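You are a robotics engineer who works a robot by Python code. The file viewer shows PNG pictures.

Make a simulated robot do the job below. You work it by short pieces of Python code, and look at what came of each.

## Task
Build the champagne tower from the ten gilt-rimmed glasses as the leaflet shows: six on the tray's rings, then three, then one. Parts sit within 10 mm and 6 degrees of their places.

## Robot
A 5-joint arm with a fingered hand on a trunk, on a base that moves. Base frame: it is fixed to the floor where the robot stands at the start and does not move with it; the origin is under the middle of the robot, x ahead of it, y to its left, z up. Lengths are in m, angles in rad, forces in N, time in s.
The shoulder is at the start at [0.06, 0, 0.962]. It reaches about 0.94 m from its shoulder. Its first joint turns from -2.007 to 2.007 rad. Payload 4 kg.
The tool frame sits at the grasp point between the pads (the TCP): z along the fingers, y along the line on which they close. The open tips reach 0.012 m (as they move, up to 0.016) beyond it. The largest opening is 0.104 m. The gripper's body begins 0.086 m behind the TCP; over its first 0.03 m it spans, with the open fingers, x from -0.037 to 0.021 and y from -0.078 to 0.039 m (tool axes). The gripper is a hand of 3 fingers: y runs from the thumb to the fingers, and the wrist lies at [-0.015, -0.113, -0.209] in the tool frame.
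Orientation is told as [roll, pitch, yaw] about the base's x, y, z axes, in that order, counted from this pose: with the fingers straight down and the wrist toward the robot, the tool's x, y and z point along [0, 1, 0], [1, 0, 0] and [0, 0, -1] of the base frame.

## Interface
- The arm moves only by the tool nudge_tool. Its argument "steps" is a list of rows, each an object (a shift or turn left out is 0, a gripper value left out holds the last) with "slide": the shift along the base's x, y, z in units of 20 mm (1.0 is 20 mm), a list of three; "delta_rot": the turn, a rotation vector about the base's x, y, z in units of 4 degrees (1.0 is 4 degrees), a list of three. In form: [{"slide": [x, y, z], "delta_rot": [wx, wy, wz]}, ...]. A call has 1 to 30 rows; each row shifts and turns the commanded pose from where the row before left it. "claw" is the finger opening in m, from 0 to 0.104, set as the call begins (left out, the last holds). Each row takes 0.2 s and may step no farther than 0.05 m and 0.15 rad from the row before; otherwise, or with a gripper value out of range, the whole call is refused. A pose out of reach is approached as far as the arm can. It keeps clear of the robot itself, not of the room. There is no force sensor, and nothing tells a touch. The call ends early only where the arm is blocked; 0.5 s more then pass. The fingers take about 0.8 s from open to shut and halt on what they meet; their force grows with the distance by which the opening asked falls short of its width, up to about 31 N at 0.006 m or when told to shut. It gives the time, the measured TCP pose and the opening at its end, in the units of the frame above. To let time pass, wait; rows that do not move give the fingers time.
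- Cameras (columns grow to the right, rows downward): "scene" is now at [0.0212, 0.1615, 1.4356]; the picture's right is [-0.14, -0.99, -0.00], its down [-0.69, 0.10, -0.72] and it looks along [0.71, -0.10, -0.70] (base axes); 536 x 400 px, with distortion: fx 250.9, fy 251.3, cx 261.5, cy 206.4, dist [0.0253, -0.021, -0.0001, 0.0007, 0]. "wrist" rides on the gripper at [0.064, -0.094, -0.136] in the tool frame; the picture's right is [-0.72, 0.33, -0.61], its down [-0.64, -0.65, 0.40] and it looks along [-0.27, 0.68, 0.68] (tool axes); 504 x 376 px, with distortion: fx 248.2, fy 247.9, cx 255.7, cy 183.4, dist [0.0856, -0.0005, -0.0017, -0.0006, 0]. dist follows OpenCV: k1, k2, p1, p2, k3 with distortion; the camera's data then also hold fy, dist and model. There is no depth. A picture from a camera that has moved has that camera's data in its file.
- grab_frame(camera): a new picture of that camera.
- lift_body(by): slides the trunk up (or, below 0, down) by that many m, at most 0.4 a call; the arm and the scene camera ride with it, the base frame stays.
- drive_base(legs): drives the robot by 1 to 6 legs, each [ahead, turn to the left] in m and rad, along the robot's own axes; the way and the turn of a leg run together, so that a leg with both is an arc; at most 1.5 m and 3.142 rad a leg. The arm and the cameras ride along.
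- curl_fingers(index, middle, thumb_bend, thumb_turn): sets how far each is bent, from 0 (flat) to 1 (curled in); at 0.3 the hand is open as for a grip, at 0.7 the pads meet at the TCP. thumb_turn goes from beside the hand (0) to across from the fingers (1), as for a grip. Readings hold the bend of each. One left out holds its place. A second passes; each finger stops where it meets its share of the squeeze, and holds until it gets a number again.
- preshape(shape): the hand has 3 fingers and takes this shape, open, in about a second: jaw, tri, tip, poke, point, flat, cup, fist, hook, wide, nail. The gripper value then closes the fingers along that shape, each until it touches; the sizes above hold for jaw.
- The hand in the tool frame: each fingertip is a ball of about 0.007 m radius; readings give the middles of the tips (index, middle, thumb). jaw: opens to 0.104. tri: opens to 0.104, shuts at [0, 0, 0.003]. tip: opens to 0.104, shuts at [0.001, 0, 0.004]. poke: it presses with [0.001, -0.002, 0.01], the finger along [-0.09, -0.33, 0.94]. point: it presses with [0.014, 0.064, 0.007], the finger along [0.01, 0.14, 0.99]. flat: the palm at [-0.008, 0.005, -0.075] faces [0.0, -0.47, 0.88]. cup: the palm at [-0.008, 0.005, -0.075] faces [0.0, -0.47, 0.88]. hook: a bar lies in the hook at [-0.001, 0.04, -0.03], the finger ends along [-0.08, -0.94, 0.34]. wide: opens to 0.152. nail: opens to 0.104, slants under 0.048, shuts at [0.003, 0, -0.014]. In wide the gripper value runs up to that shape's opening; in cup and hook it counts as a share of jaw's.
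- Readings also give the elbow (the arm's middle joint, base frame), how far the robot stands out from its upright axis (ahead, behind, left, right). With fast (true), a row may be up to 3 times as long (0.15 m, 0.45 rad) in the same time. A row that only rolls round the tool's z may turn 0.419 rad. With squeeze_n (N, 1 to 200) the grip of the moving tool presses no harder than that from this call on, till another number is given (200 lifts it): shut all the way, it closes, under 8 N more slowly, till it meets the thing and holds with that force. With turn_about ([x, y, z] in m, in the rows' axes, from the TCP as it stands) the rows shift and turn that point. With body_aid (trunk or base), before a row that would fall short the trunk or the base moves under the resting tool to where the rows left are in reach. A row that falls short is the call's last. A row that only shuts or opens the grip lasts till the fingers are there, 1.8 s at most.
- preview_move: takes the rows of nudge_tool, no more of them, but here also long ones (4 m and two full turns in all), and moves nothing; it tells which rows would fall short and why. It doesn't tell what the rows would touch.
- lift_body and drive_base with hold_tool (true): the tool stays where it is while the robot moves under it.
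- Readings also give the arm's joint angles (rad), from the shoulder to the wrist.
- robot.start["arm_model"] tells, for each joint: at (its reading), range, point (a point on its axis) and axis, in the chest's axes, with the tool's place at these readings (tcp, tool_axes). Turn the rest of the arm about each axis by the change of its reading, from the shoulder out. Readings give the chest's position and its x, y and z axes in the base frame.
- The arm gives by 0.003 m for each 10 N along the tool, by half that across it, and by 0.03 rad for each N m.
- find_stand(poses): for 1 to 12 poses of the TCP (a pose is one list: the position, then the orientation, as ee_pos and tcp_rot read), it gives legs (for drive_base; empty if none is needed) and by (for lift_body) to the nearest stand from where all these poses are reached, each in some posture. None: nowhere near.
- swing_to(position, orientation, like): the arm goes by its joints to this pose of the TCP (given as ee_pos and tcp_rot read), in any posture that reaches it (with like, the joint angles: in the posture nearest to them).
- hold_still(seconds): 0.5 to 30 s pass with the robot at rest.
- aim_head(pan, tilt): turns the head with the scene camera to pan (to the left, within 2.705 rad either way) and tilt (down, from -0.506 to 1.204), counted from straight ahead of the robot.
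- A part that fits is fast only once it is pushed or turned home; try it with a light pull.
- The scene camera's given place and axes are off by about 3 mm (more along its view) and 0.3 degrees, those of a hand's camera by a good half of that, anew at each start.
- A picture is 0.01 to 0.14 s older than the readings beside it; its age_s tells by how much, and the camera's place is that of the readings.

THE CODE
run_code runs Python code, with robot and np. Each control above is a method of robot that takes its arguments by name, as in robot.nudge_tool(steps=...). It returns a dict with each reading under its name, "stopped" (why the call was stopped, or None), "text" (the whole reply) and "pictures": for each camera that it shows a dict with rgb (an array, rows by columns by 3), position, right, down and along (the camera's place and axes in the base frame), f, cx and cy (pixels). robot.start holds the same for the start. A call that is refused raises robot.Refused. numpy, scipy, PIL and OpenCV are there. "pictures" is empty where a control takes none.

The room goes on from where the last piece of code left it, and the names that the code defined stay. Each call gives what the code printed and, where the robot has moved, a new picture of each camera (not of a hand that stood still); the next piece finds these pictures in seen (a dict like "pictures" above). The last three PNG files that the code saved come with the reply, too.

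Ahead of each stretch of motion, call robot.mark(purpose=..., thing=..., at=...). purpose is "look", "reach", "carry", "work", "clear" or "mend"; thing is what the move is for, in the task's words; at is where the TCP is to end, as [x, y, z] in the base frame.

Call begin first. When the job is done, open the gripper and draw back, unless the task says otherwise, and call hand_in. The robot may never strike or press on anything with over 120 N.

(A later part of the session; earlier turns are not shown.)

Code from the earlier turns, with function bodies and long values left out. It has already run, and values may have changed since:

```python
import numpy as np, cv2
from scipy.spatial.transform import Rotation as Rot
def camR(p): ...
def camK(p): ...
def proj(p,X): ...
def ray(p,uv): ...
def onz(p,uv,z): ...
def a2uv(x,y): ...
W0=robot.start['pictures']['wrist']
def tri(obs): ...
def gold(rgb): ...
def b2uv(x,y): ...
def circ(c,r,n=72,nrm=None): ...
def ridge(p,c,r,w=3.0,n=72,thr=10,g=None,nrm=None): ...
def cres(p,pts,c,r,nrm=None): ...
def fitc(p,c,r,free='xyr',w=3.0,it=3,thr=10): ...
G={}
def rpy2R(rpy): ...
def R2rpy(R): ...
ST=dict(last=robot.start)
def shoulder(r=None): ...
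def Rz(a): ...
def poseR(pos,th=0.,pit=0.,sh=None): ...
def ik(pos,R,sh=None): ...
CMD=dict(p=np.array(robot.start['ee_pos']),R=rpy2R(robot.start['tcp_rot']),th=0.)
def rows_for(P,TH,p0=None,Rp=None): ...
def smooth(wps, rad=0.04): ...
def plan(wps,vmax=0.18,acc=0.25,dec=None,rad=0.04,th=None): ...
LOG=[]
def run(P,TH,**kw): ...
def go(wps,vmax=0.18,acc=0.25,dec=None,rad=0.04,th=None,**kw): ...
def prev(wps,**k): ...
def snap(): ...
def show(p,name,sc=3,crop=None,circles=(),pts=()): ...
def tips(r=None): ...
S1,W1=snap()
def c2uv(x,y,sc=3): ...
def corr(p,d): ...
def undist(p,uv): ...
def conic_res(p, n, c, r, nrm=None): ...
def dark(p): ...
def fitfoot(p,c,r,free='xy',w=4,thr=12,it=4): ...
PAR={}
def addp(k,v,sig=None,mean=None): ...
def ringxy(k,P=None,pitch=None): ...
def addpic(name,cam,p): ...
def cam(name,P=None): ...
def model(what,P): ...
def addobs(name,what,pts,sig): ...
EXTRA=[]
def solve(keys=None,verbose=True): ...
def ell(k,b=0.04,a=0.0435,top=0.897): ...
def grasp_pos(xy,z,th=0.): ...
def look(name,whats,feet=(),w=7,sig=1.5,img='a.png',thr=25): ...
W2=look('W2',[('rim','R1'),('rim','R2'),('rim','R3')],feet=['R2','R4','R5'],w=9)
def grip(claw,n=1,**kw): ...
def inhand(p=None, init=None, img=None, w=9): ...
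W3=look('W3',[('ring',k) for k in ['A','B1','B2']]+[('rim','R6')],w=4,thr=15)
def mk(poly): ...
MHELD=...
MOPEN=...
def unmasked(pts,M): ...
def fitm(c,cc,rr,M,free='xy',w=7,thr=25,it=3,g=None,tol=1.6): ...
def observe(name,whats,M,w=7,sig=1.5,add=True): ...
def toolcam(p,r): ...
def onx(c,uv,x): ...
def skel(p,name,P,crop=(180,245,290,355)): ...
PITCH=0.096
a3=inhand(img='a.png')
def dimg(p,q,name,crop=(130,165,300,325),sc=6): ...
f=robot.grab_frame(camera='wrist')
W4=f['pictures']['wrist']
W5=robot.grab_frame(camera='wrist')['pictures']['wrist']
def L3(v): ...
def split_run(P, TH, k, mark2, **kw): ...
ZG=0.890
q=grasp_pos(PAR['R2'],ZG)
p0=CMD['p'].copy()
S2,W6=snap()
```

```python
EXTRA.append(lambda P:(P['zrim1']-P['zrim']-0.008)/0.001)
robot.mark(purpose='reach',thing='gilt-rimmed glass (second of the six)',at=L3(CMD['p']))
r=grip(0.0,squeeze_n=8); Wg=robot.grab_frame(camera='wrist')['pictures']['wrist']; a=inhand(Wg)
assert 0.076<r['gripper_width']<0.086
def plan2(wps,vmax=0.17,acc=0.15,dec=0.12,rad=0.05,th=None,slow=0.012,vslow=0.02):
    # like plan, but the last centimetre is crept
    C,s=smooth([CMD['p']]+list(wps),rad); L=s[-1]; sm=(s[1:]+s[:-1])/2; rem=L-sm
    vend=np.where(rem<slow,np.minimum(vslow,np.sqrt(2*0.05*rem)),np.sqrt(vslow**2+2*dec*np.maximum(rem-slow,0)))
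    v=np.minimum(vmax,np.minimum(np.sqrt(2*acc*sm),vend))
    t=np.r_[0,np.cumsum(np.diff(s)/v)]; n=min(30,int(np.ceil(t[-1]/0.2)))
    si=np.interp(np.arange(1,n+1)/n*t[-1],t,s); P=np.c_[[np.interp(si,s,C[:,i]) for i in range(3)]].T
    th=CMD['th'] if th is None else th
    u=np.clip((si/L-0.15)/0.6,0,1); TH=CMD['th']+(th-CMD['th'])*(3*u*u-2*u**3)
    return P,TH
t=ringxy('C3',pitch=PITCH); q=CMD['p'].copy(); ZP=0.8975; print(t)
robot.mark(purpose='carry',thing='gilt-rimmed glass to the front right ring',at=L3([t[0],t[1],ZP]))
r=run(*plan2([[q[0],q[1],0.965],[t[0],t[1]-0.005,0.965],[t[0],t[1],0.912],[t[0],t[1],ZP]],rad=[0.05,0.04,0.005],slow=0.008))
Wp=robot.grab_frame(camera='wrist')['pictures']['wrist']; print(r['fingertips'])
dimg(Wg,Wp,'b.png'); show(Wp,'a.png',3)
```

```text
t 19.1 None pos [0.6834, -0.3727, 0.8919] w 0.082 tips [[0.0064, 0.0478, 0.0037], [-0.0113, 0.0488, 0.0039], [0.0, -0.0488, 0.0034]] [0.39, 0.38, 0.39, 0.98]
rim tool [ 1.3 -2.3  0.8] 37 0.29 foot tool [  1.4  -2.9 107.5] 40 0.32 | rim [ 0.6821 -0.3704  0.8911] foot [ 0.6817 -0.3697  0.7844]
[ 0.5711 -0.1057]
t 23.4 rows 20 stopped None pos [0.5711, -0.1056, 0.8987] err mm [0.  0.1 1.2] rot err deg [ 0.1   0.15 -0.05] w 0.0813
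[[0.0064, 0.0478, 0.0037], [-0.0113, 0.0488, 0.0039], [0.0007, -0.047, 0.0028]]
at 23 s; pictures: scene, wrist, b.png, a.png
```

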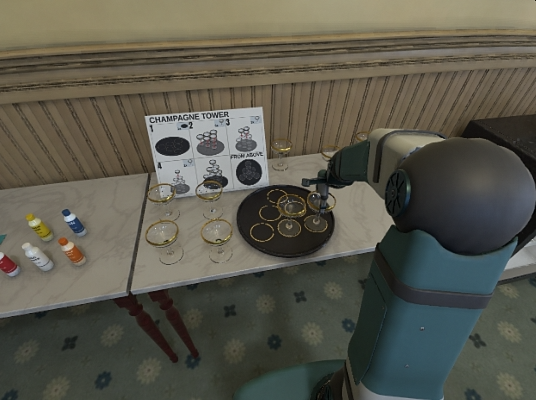

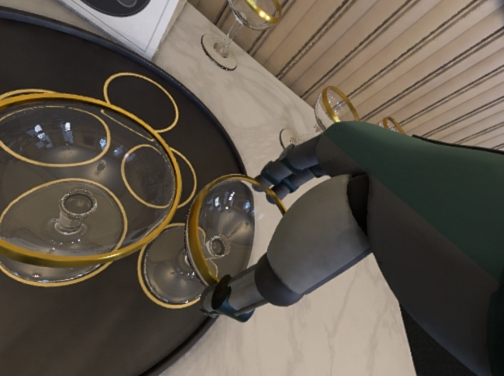

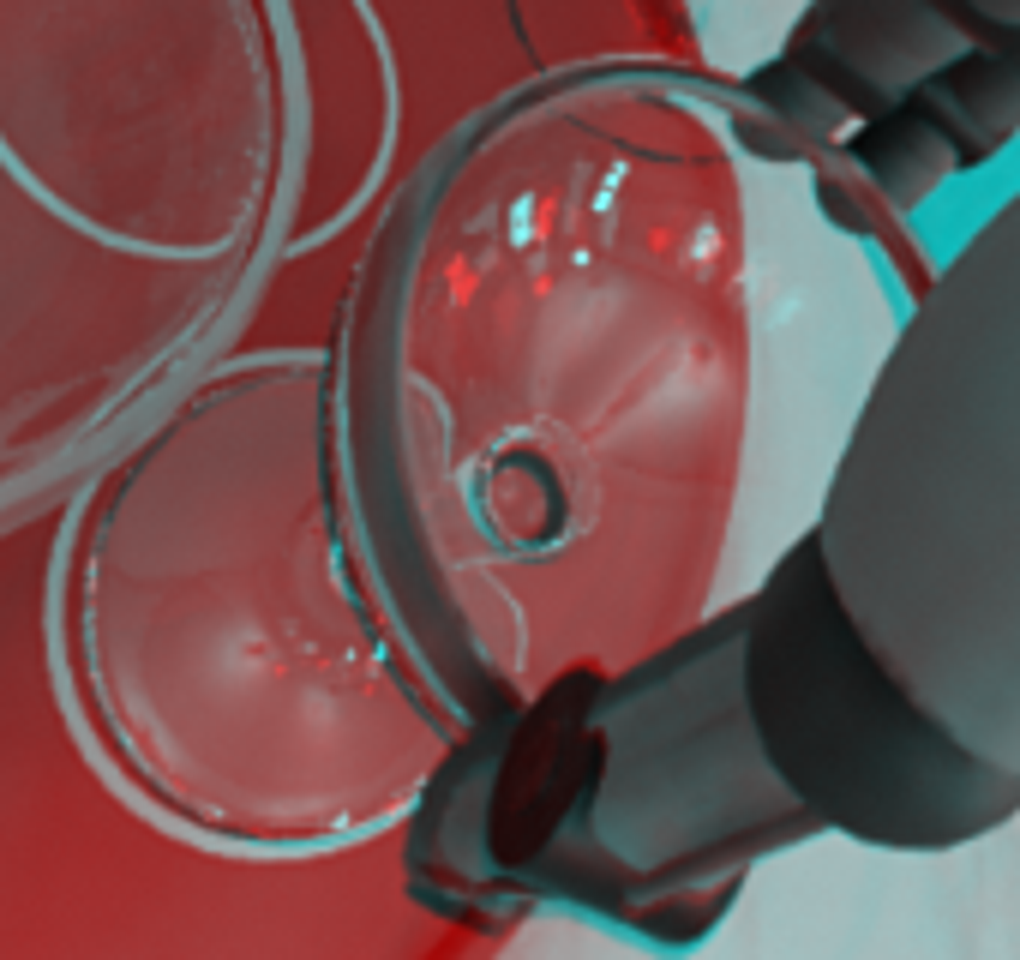

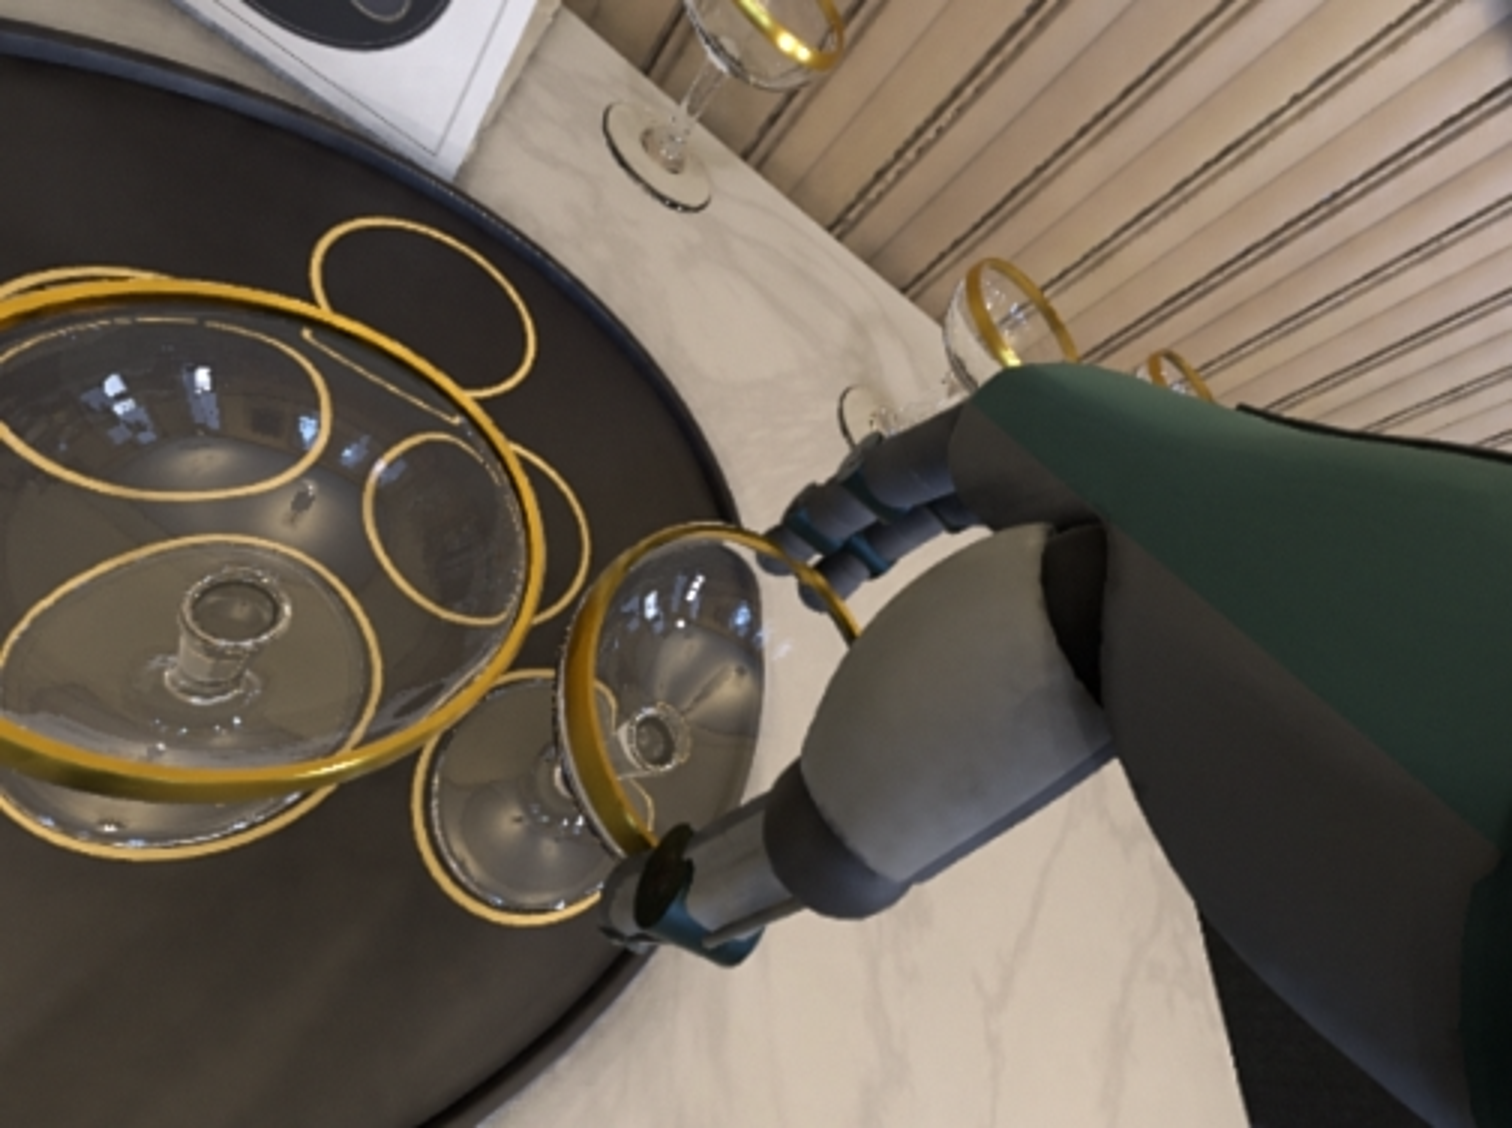

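```python
NP=[6]
def wpic(M=None,whats=(),w=7):
    NP[0]+=1; nm='W%d'%NP[0]; p=robot.grab_frame(camera='wrist')['pictures']['wrist']; addpic(nm,'w',p)
    if whats: observe(nm,whats,M,w=w)
    return nm,p
def spic(whats=(),w=3):
    NP[0]+=1; nm='S%d'%NP[0]; p=robot.grab_frame(camera='scene')['pictures']['scene']; addpic(nm,'s',p)
    if whats: observe(nm,whats,None,w=w,sig=0.8)
    return nm,p
robot.mark(purpose='clear',thing='gilt-rimmed glass on the front right ring',at=L3(np.r_[CMD['p'][:2],0.965]))
r=grip(0.104)
addp('gC3',ringxy('C3',pitch=PITCH)); PAR['zrim1']=PAR['zrim']+0.008; PAR['gC2']=np.array([0.565,-0.0095])
nm,p=wpic(MOPEN,[('t1','gC2'),('t1','gC3'),('ring','A'),('foot','R6')],w=12)
show(cam(nm),'b.png',3,circles=[model(('t1',k),PAR) for k in('gC2','gC3')])
q=grasp_pos(PAR['L2'],ZG); p0=CMD['p'].copy()
robot.mark(purpose='reach',thing='gilt-rimmed glass (third of the six)',at=L3(q))
r=go([[p0[0],p0[1],0.968],[q[0],q[1],0.968],q],vmax=0.2,acc=0.2,dec=0.1,rad=0.04)
nm,p=wpic(MOPEN,[('rim','L2'),('foot','L2'),('rim','L4'),('foot','L4'),('foot','L3')],w=9); a=inhand(p)
nms,ps=spic([('rim','R3'),('rim','R4'),('rim','R5'),('rim','L1'),('rim','L3')])
import time; t0=time.time(); s=solve(); print(time.time()-t0)
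show(cam(nm),'a.png',3,circles=[model((t,k),PAR) for k in ['L1','L2','L3','L4'] for t in('rim','foot')],pts=tips())
```

```text
t 24.6 None pos [0.5723, -0.1051, 0.897] w 0.101 tips [[0.0064, 0.0576, 0.0025], [-0.0113, 0.0586, 0.0035], [0.0001, -0.0605, 0.0011]] [0.3, 0.3, 0.31, 0.98]
('t1', 'gC2') [ 0.5655 -0.0085  0.8999] d mm [0.5 1. ] 50 0.61
('t1', 'gC3') [ 0.5715 -0.1057  0.8999] d mm [0.4 0. ] 32 0.5
('ring', 'A') [0.7288 0.0005 0.7897] d mm [ 0.1 -0.1] 57 0.27
('foot', 'R6') [ 0.934  -0.0503  0.7852] d mm [ 0.6 -0.3] 46 0.23
t 28.7 rows 19 stopped None pos [0.4953, 0.2245, 0.89] err mm [-1.4  0.3  0. ] rot err deg [-0.1  -0.05  0.15] w 0.1008
('rim', 'L2') [0.4956 0.223  0.8919] d mm [-1.5 -0.2] 31 0.17
('foot', 'L2') [0.4954 0.2234 0.7852] d mm [-1.8  0.1] 42 0.22
('rim', 'L4') [0.6788 0.2464 0.8919] d mm [-1.6 -0. ] 16 0.23
('foot', 'L4') [0.6805 0.2464 0.7852] d mm [0. 0.] 0 9
('foot', 'L3') [0.6871 0.4025 0.7852] d mm [-1.3  0.5] 32 0.2
rim tool [-1.4 -0.3 -1.9] 42 0.25 foot tool [ -0.9  -0.4 104.8] 41 0.23 | rim [0.4956 0.2231 0.8919] foot [0.4954 0.2234 0.7852]
('rim', 'R3') [ 0.8108 -0.4445  0.8919] d mm [-0.3  0.1] 47 0.11
('rim', 'R4') [ 0.9416 -0.4259  0.8919] d mm [-0.3  0.2] 45 0.07
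('rim', 'R5') [ 0.8492 -0.2405  0.8919] d mm [ 0.3 -0.2] 18 0.08
('rim', 'L1') [0.5131 0.3753 0.8919] d mm [-0.   0.1] 71 0.07
('rim', 'L3') [0.6884 0.4018 0.8919] d mm [ 0.  -0.2] 63 0.08
cs [ 0.0019  0.0007 -0.0009 -0.0008 -0.0015  0.0001] [1.2 1.4 1.6 1.1 1.6 1.4]
cw [ 0.0001 -0.0004  0.001   0.002   0.0019  0.0024] [1.2 1.2 1.7 1.3 1.2 1.4]
L1 [0.5124 0.3744] [1.7 1.5]
L2 [0.4962 0.2224] [1.4 1.2]
L3 [0.6878 0.4013] [2.1 1.8]
L4 [0.68   0.2455] [1.9 1.5]
R1 [ 0.5532 -0.34  ] [1.3 1.2]
R2 [ 0.6833 -0.3724] [1.6 1.4]
R3 [ 0.8107 -0.4452] [1.9 1.7]
R4 [ 0.9416 -0.4267] [2.3 1.9]
R5 [ 0.8485 -0.2409] [2.  1.6]
R6 [ 0.933  -0.0508] [2.3 1.7]
zrim [0.892] [1.9]
rrim [0.0429] [0.1]
zfoot [0.7854] [2.]
rfoot [0.0356] [0.1]
tray [ 0.6201 -0.0072  0.0642  0.0943] [1.6 1.2 1.9 0.3]
zring [0.7895] [2.1]
rring [0.0384] [0.1]
corner [ 0.4741 -0.5438  0.7799] [1.5 1.9 2.6]
zrim1 [0.9005] [1.9]
gC2 [ 0.5648 -0.0091] [1.5 1.1]
gC3 [ 0.5708 -0.1063] [1.5 1.2]
14.583057641983032
at 29 s; pictures: scene, wrist, b.png, a.png
```

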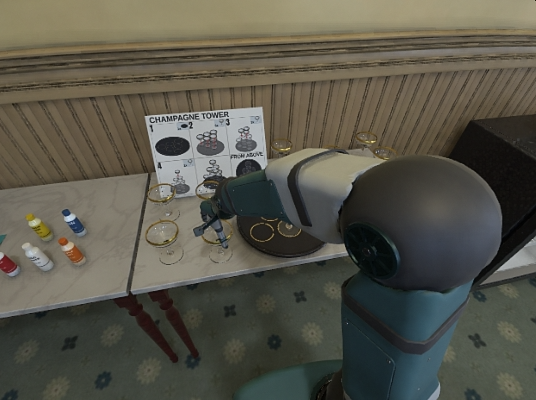

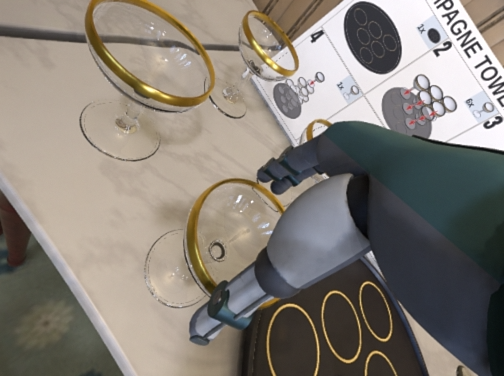

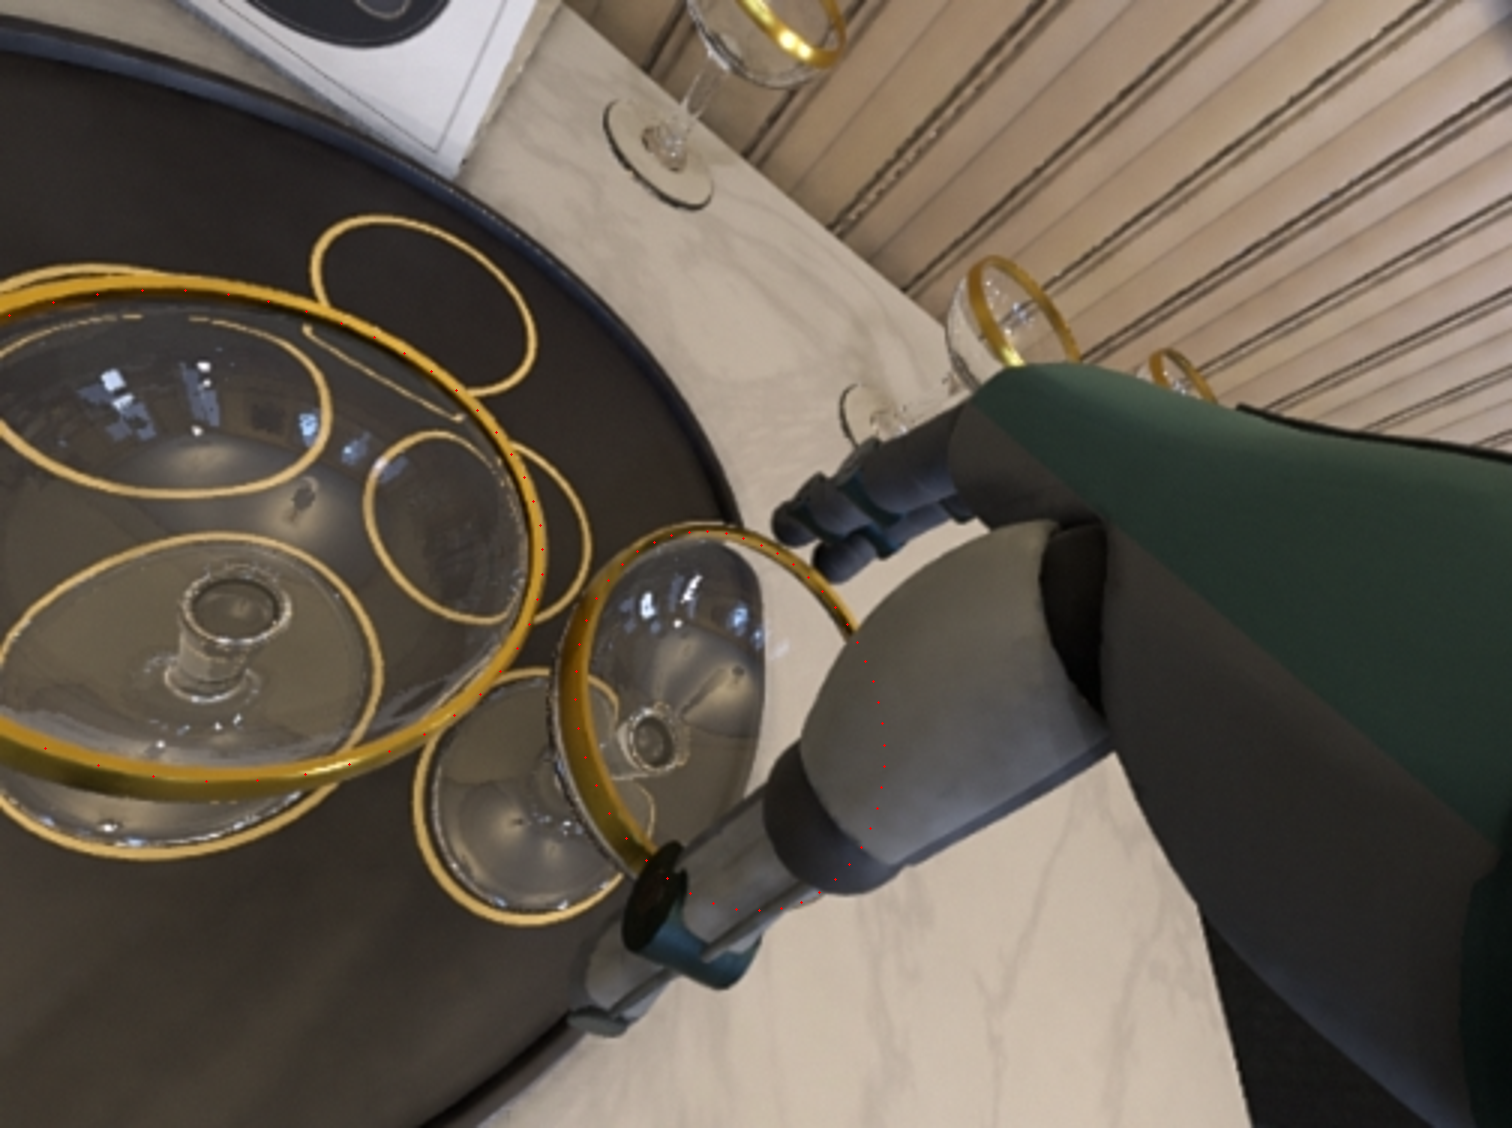

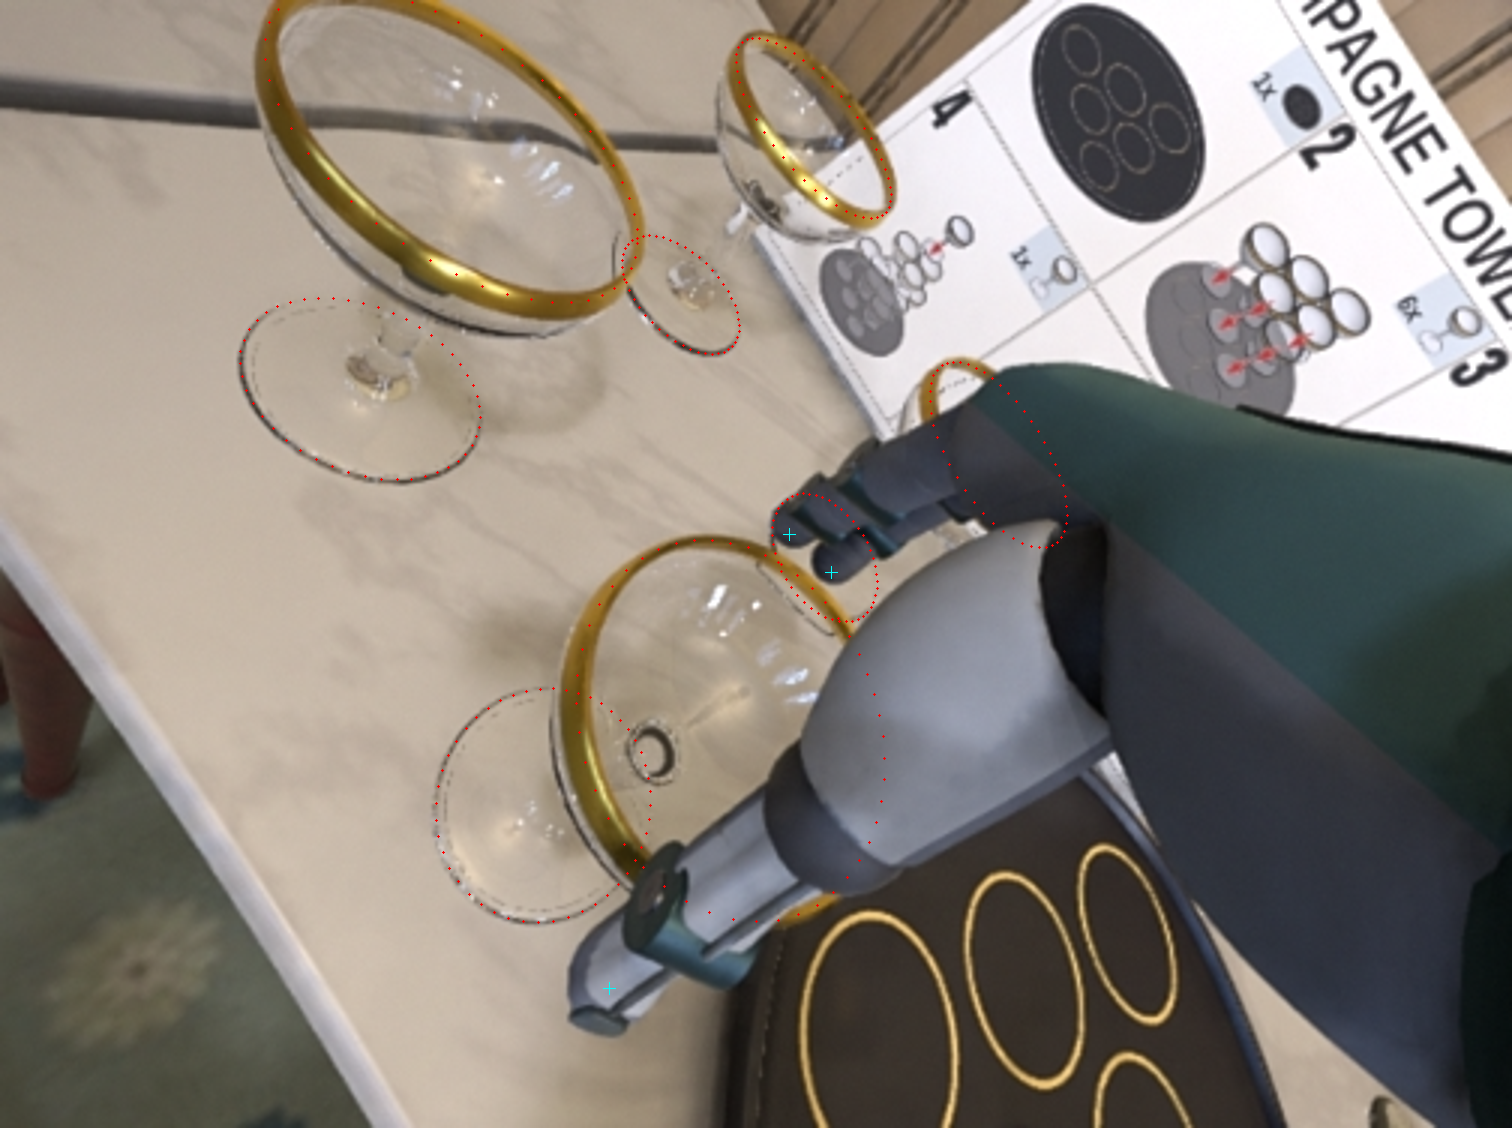

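```python
o=observe(nm,[('rim','L1'),('foot','L1'),('rim','L3'),('ring','A'),('ring','B1'),('ring','C1')],MOPEN,w=9)
TC=toolcam(W2,LOG[1]); print(TC['position'],toolcam(W1,LOG[0])['position'],toolcam(p,ST['last'])['position'])
TC['position']=np.mean([TC['position'],toolcam(W1,LOG[0])['position'],toolcam(p,ST['last'])['position']],0)
def inhand2(p,M=None,z0=-0.002):
    c=dict(TC); c['rgb']=p['rgb']
    v,pts,e=fitm(c,[0,0,z0],PAR['rrim'][0],MOPEN,free='xyz',w=10,it=4)
    vf,pf,ef=fitm(c,[v[0],v[1],v[2]+0.1067],PAR['rfoot'][0],MOPEN,w=4,thr=12,g=dark(c),tol=1.0)
    print('in hand: rim',(v[:3]*1000).round(1),len(pts),round(e,2),' foot',(vf[:3]*1000).round(1),len(pf),round(ef,2)); return v[:3],vf[:3]
for x in (W2,W3,W4,W5,W6,Wg,Wp,p): inhand2(x)
r=grip(0.0,squeeze_n=8); Wg=robot.grab_frame(camera='wrist')['pictures']['wrist']; a=inhand2(Wg)
assert 0.076<r['gripper_width']<0.086
t=ringxy('C1',pitch=PITCH); q=CMD['p'].copy(); print(t)
robot.mark(purpose='carry',thing='gilt-rimmed glass to the front left ring',at=L3([t[0],t[1],ZP]))
r=run(*plan2([[q[0],q[1],0.955],[t[0],t[1]+0.005,0.955],[t[0],t[1],0.912],[t[0],t[1],ZP]],rad=[0.04,0.035,0.005],slow=0.008))
Wp=robot.grab_frame(camera='wrist')['pictures']['wrist']; print(r['fingertips']); a=inhand2(Wp)
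show(Wp,'a.png',3)
```

```text
('rim', 'L1') [0.5124 0.3737 0.892 ] d mm [-0.  -0.7] 57 0.37
('foot', 'L1') [0.5122 0.3738 0.7854] d mm [-0.2 -0.6] 44 0.13
('rim', 'L3') [0.6874 0.4012 0.892 ] d mm [-0.4 -0.2] 72 0.31
('ring', 'A') [ 0.7293 -0.      0.7895] d mm [0.7 0.2] 72 0.08
('ring', 'B1') [0.6446 0.0417 0.7895] d mm [0.4 0.2] 72 0.05
('ring', 'C1') [0.5601 0.0833 0.7895] d mm [ 0.4 -0. ] 50 0.04
[ 0.0642 -0.0945 -0.1359] [ 0.063  -0.0944 -0.1365] [ 0.0644 -0.0928 -0.1361]
in hand: rim [-0.2  0.4 -1.7] 32 0.25  foot [  0.4   0.1 105. ] 42 0.26
in hand: rim [ 0.6  0.  -3. ] 29 0.36  foot [  1.9  -2.7 103.7] 15 0.41
in hand: rim [ 0.1 -0.1 -3.2] 29 0.43  foot [ -0.8   0.5 103.5] 29 0.45
in hand: rim [ 0.3 -1.  -6. ] 23 0.43  foot [ -0.7   0.5 100.7] 26 0.47
in hand: rim [-1.6  0.1 -2.7] 30 0.24  foot [ -1.1   0.5 104. ] 40 0.14
in hand: rim [-1.8  0.  -1.7] 29 0.23  foot [ -1.5  -0.6 105. ] 36 0.29
in hand: rim [-2.2  1.2 -2.3] 31 0.44  foot [  1.1  -0.7 104.4] 35 0.32
in hand: rim [-3.1 -2.  -2.5] 33 0.2  foot [ -2.7  -1.9 104.2] 39 0.19
t 30.0 None pos [0.4956, 0.2246, 0.8903] w 0.0838 tips [[0.0057, 0.0451, 0.0038], [-0.0109, 0.0444, 0.0038], [-0.0005, -0.0562, 0.0028]] [0.41, 0.42, 0.33, 0.98]
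in hand: rim [-2.8 -4.1 -2.2] 39 0.46  foot [ -2.6  -3.3 104.5] 33 0.23
[0.5586 0.085 ]
t 33.6 rows 16 stopped None pos [0.559, 0.0845, 0.8992] err mm [ 0.4 -0.5  1.7] rot err deg [ 0.12 -0.04  0.03] w 0.0845
[[0.0063, 0.0438, 0.0043], [-0.0109, 0.0444, 0.0038], [0.0002, -0.0526, 0.0022]]
in hand: rim [-2.  -5.6 -4.9] 36 0.27  foot [ -0.9  -3.9 101.8] 8 0.35
at 34 s; pictures: scene, wrist, a.png
```

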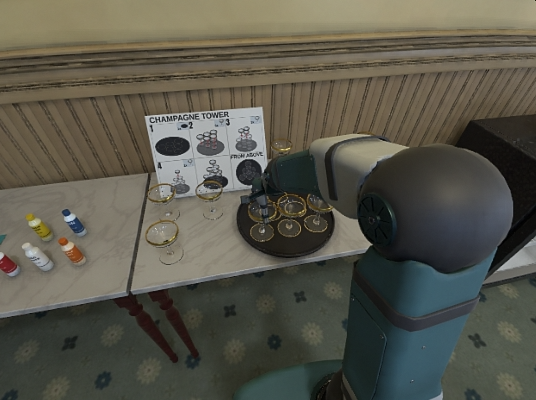

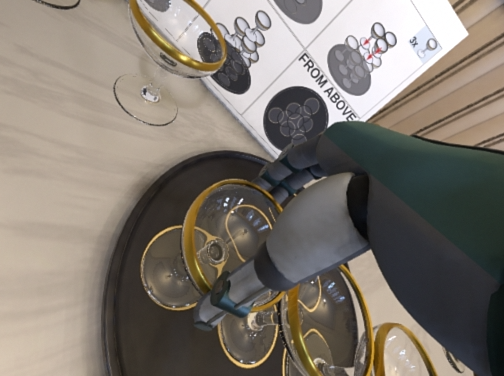

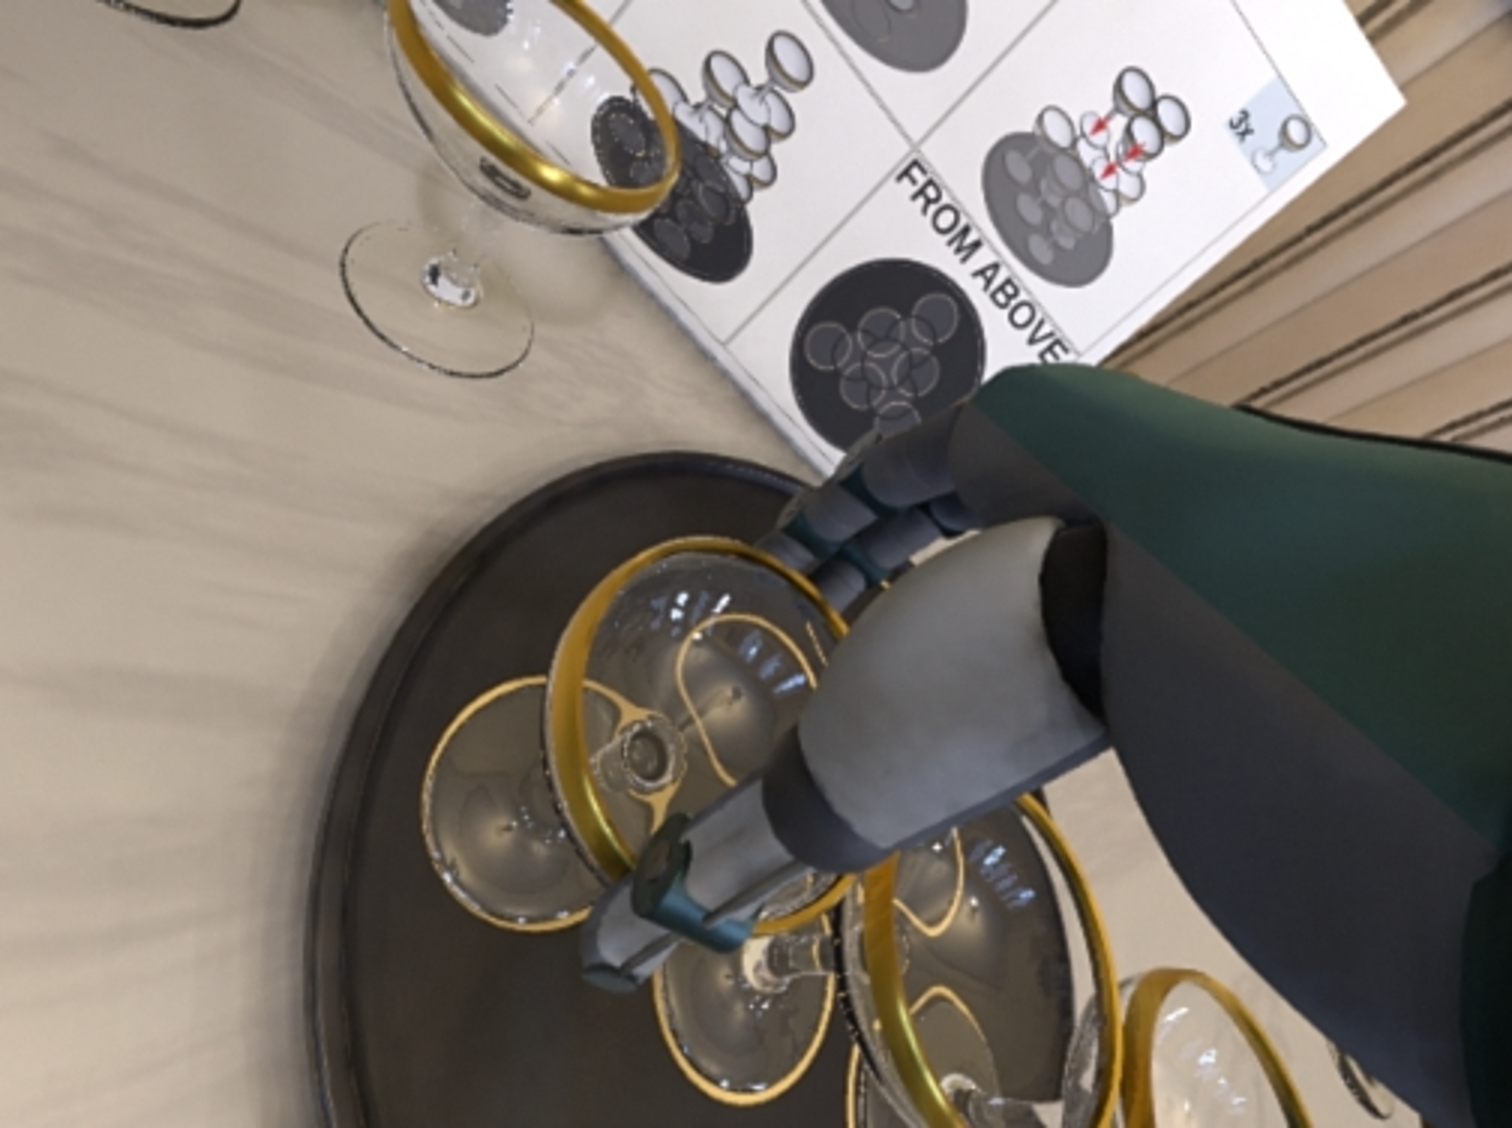

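```python
pairs=[(W0,robot.start),(W1,LOG[0]),(W2,LOG[1]),(W3,LOG[3]),(W4,LOG[4]),(W5,LOG[5]),(W6,LOG[6]),(p,LOG[10]),(Wg,LOG[11]),(Wp,LOG[12])]
print(len(LOG))
Ts=[toolcam(a_,b_) for a_,b_ in pairs]
print(np.array([t_['position'] for t_ in Ts]))
def mkTC():
    Ts=[toolcam(a_,b_) for a_,b_ in pairs]; T=dict(Ts[0]); T['position']=np.mean([t_['position'] for t_ in Ts],0)
    Rs=Rot.from_matrix([camR(t_) for t_ in Ts]); T['right'],T['down'],T['along']=Rs.mean().as_matrix(); return T,np.degrees((Rs*Rs.mean().inv()).as_rotvec()).std(0)
TC,sd=mkTC(); print(TC['position'],sd)
a=inhand2(Wp)
addpic('Wc1','w',Wp); addp('tmp',[0.555,0.082])
o=observe('Wc1',[('rim','L4'),('foot','L4'),('t1','gC2'),('t1','gC3')],MOPEN,w=9)
o=observe('Wc1',[('t1','tmp'),('ring','C1')],MOPEN,w=9,add=False); del PAR['tmp']
print(ringxy('C1'),ringxy('C1',pitch=PITCH))
show(cam('Wc1'),'a.png',8,crop=(125,170,290,330),circles=[(o[('t1','tmp')][:3],0.0429),(np.r_[o[('t1','tmp')][:2],0.7935],0.0356)])
```

```text
13
[[ 0.0642 -0.0939 -0.1366]
 [ 0.063  -0.0944 -0.1365]
 [ 0.0642 -0.0945 -0.1359]
 [ 0.0635 -0.0933 -0.137 ]
 [ 0.0647 -0.095  -0.1359]
 [ 0.064  -0.0936 -0.1368]
 [ 0.0657 -0.0944 -0.1355]
 [ 0.0644 -0.0928 -0.1361]
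 [ 0.0645 -0.0926 -0.1361]
 [ 0.0662 -0.0942 -0.1372]]
[ 0.0644 -0.0939 -0.1364] [0.0669 0.0588 0.0846]
in hand: rim [-1.4 -5.6 -4.8] 36 0.26  foot [ -1.3  -2.8 101.9] 8 0.34
('rim', 'L4') [0.6809 0.2465 0.892 ] d mm [0.9 0.9] 47 0.29
('foot', 'L4') [0.6803 0.2463 0.7854] d mm [0.3 0.8] 44 0.18
('t1', 'gC2') [ 0.5638 -0.0103  0.9005] d mm [-1.  -1.1] 30 0.75
('t1', 'gC3') [ 0.5716 -0.1052  0.9005] d mm [0.7 1.1] 24 0.5
('t1', 'tmp') [0.5558 0.0839 0.9005] d mm [0.8 1.9] 31 0.62
('ring', 'C1') [0.5593 0.0842 0.7895] d mm [-0.4  0.8] 34 0.21
[0.5597 0.0834] [0.5586 0.085 ]
at 34 s; pictures: a.png
```

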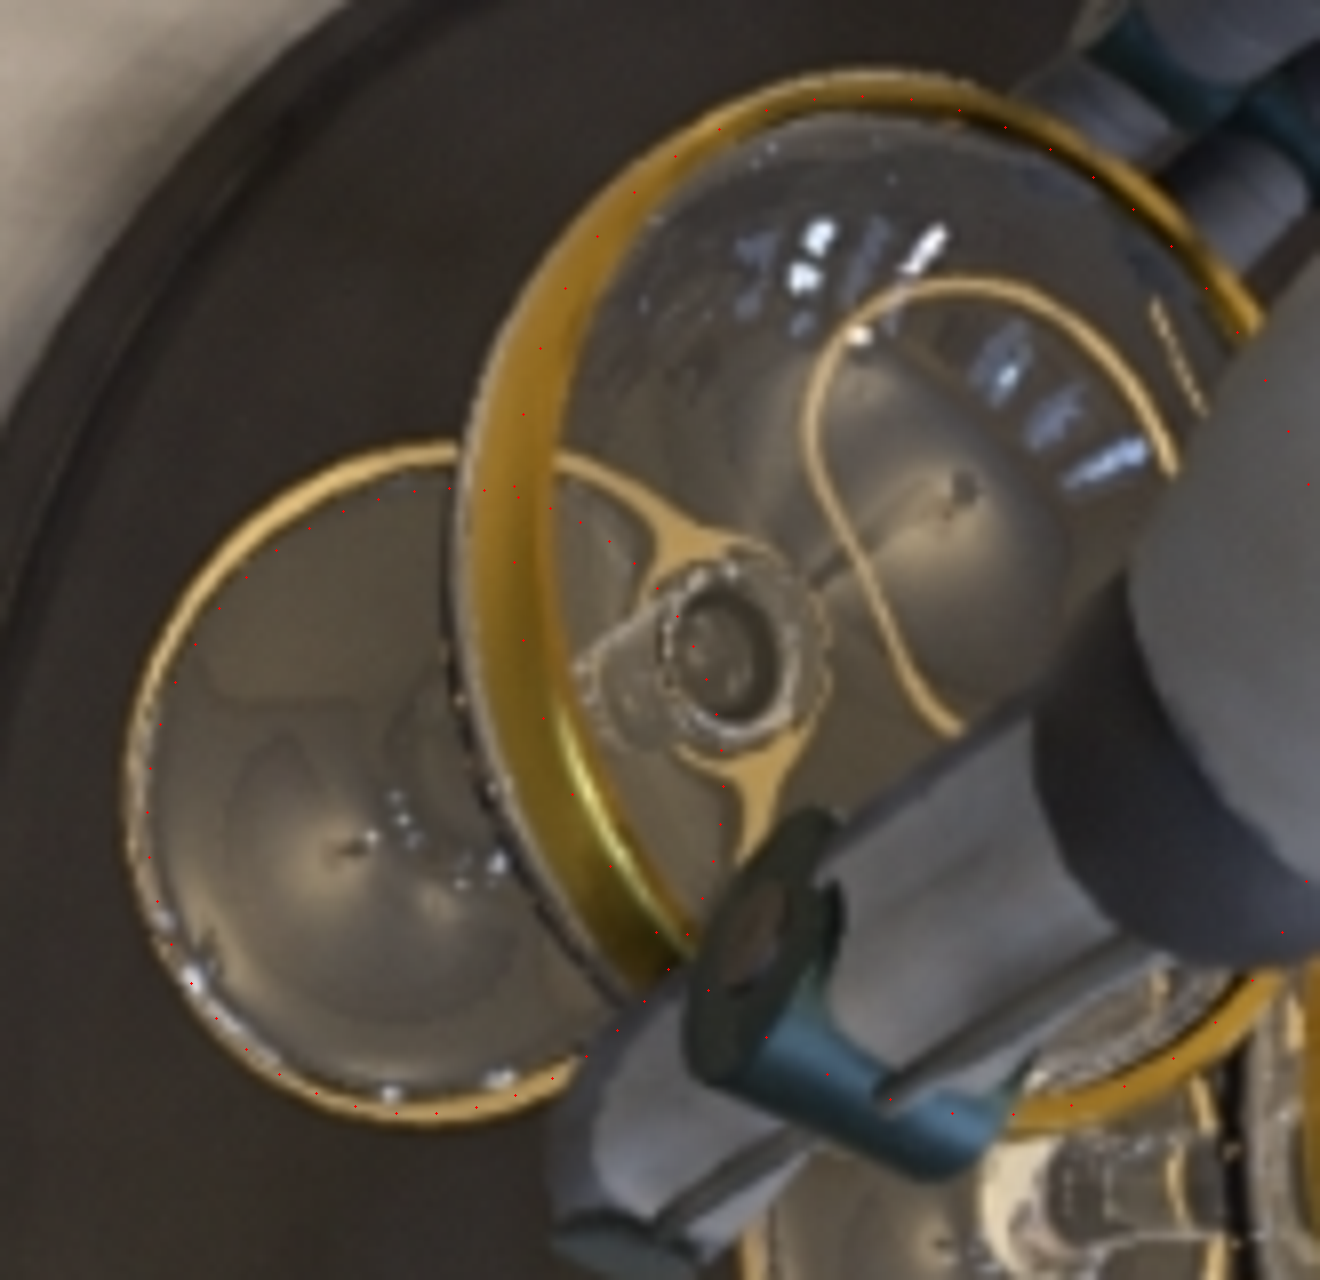

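```python
robot.mark(purpose='clear',thing='gilt-rimmed glass on the front left ring',at=L3(np.r_[CMD['p'][:2],0.96]))
r=grip(0.104)
addp('gC1',[0.557,0.084])
nm,p=wpic(MOPEN,[('t1','gC1'),('t1','gC2'),('t1','gC3'),('rim','L4'),('foot','L4')],w=10); pairs.append((p,r))
dimg(Wp,p,'b.png')
q=grasp_pos(PAR['L4'],ZG); p0=CMD['p'].copy()
robot.mark(purpose='reach',thing='gilt-rimmed glass (fourth of the six)',at=L3(q))
r=go([[p0[0],p0[1],0.962],[q[0],q[1],0.962],q],vmax=0.2,acc=0.2,dec=0.08,rad=0.04)
nm,p=wpic(MOPEN,[('rim','L4'),('foot','L4'),('rim','L3'),('foot','L3'),('ring','A'),('ring','B1'),('ring','B2')],w=9); a=inhand2(p); pairs.append((p,r))
print(r['fingertips'])
show(cam(nm),'a.png',3,circles=[model((t,k),PAR) for k in ['L1','L3','L4'] for t in('rim','foot')],pts=tips())
```

```text
t 38.7 None pos [0.5581, 0.0854, 0.8983] w 0.0955 tips [[0.0062, 0.0574, 0.0024], [-0.011, 0.0593, 0.0037], [0.0005, -0.0585, 0.0005]] [0.31, 0.3, 0.34, 0.97]
('t1', 'gC1') [0.5571 0.0861 0.9005] d mm [0.1 2.1] 33 0.47
('t1', 'gC2') [ 0.5648 -0.0089  0.9005] d mm [-0.   0.2] 31 0.7
('t1', 'gC3') [ 0.5725 -0.1038  0.9005] d mm [1.7 2.5] 23 0.56
('rim', 'L4') [0.6811 0.2475 0.892 ] d mm [1.2 1.9] 46 0.26
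('foot', 'L4') [0.6809 0.2473 0.7854] d mm [0.9 1.8] 43 0.22
t 42.4 rows 17 stopped None pos [0.678, 0.2468, 0.8913] err mm [-1.6  0.3  1.3] rot err deg [-0.04  0.11 -0.16] w 0.0955
('rim', 'L4') [0.6797 0.2455 0.892 ] d mm [-0.3 -0.1] 34 0.24
('foot', 'L4') [0.6796 0.2455 0.7854] d mm [-0.4 -0.1] 39 0.22
('rim', 'L3') [0.6873 0.4005 0.892 ] d mm [-0.5 -0.9] 51 0.45
('foot', 'L3') [0.6874 0.4007 0.7854] d mm [-0.5 -0.6] 43 0.14
('ring', 'A') [ 0.7287 -0.0002  0.7895] d mm [0. 0.] 0 9
('ring', 'B1') [0.6442 0.0416 0.7895] d mm [0. 0.] 0 9
('ring', 'B2') [ 0.6503 -0.0525  0.7895] d mm [0. 0.] 0 9
in hand: rim [-2.3 -1.  -2.1] 34 0.2  foot [ -2.2  -0.5 104.6] 43 0.29
[[0.0062, 0.0574, 0.0024], [-0.011, 0.0593, 0.0037], [0.0005, -0.0585, 0.0005]]
at 42 s; pictures: scene, wrist, b.png, a.png
```

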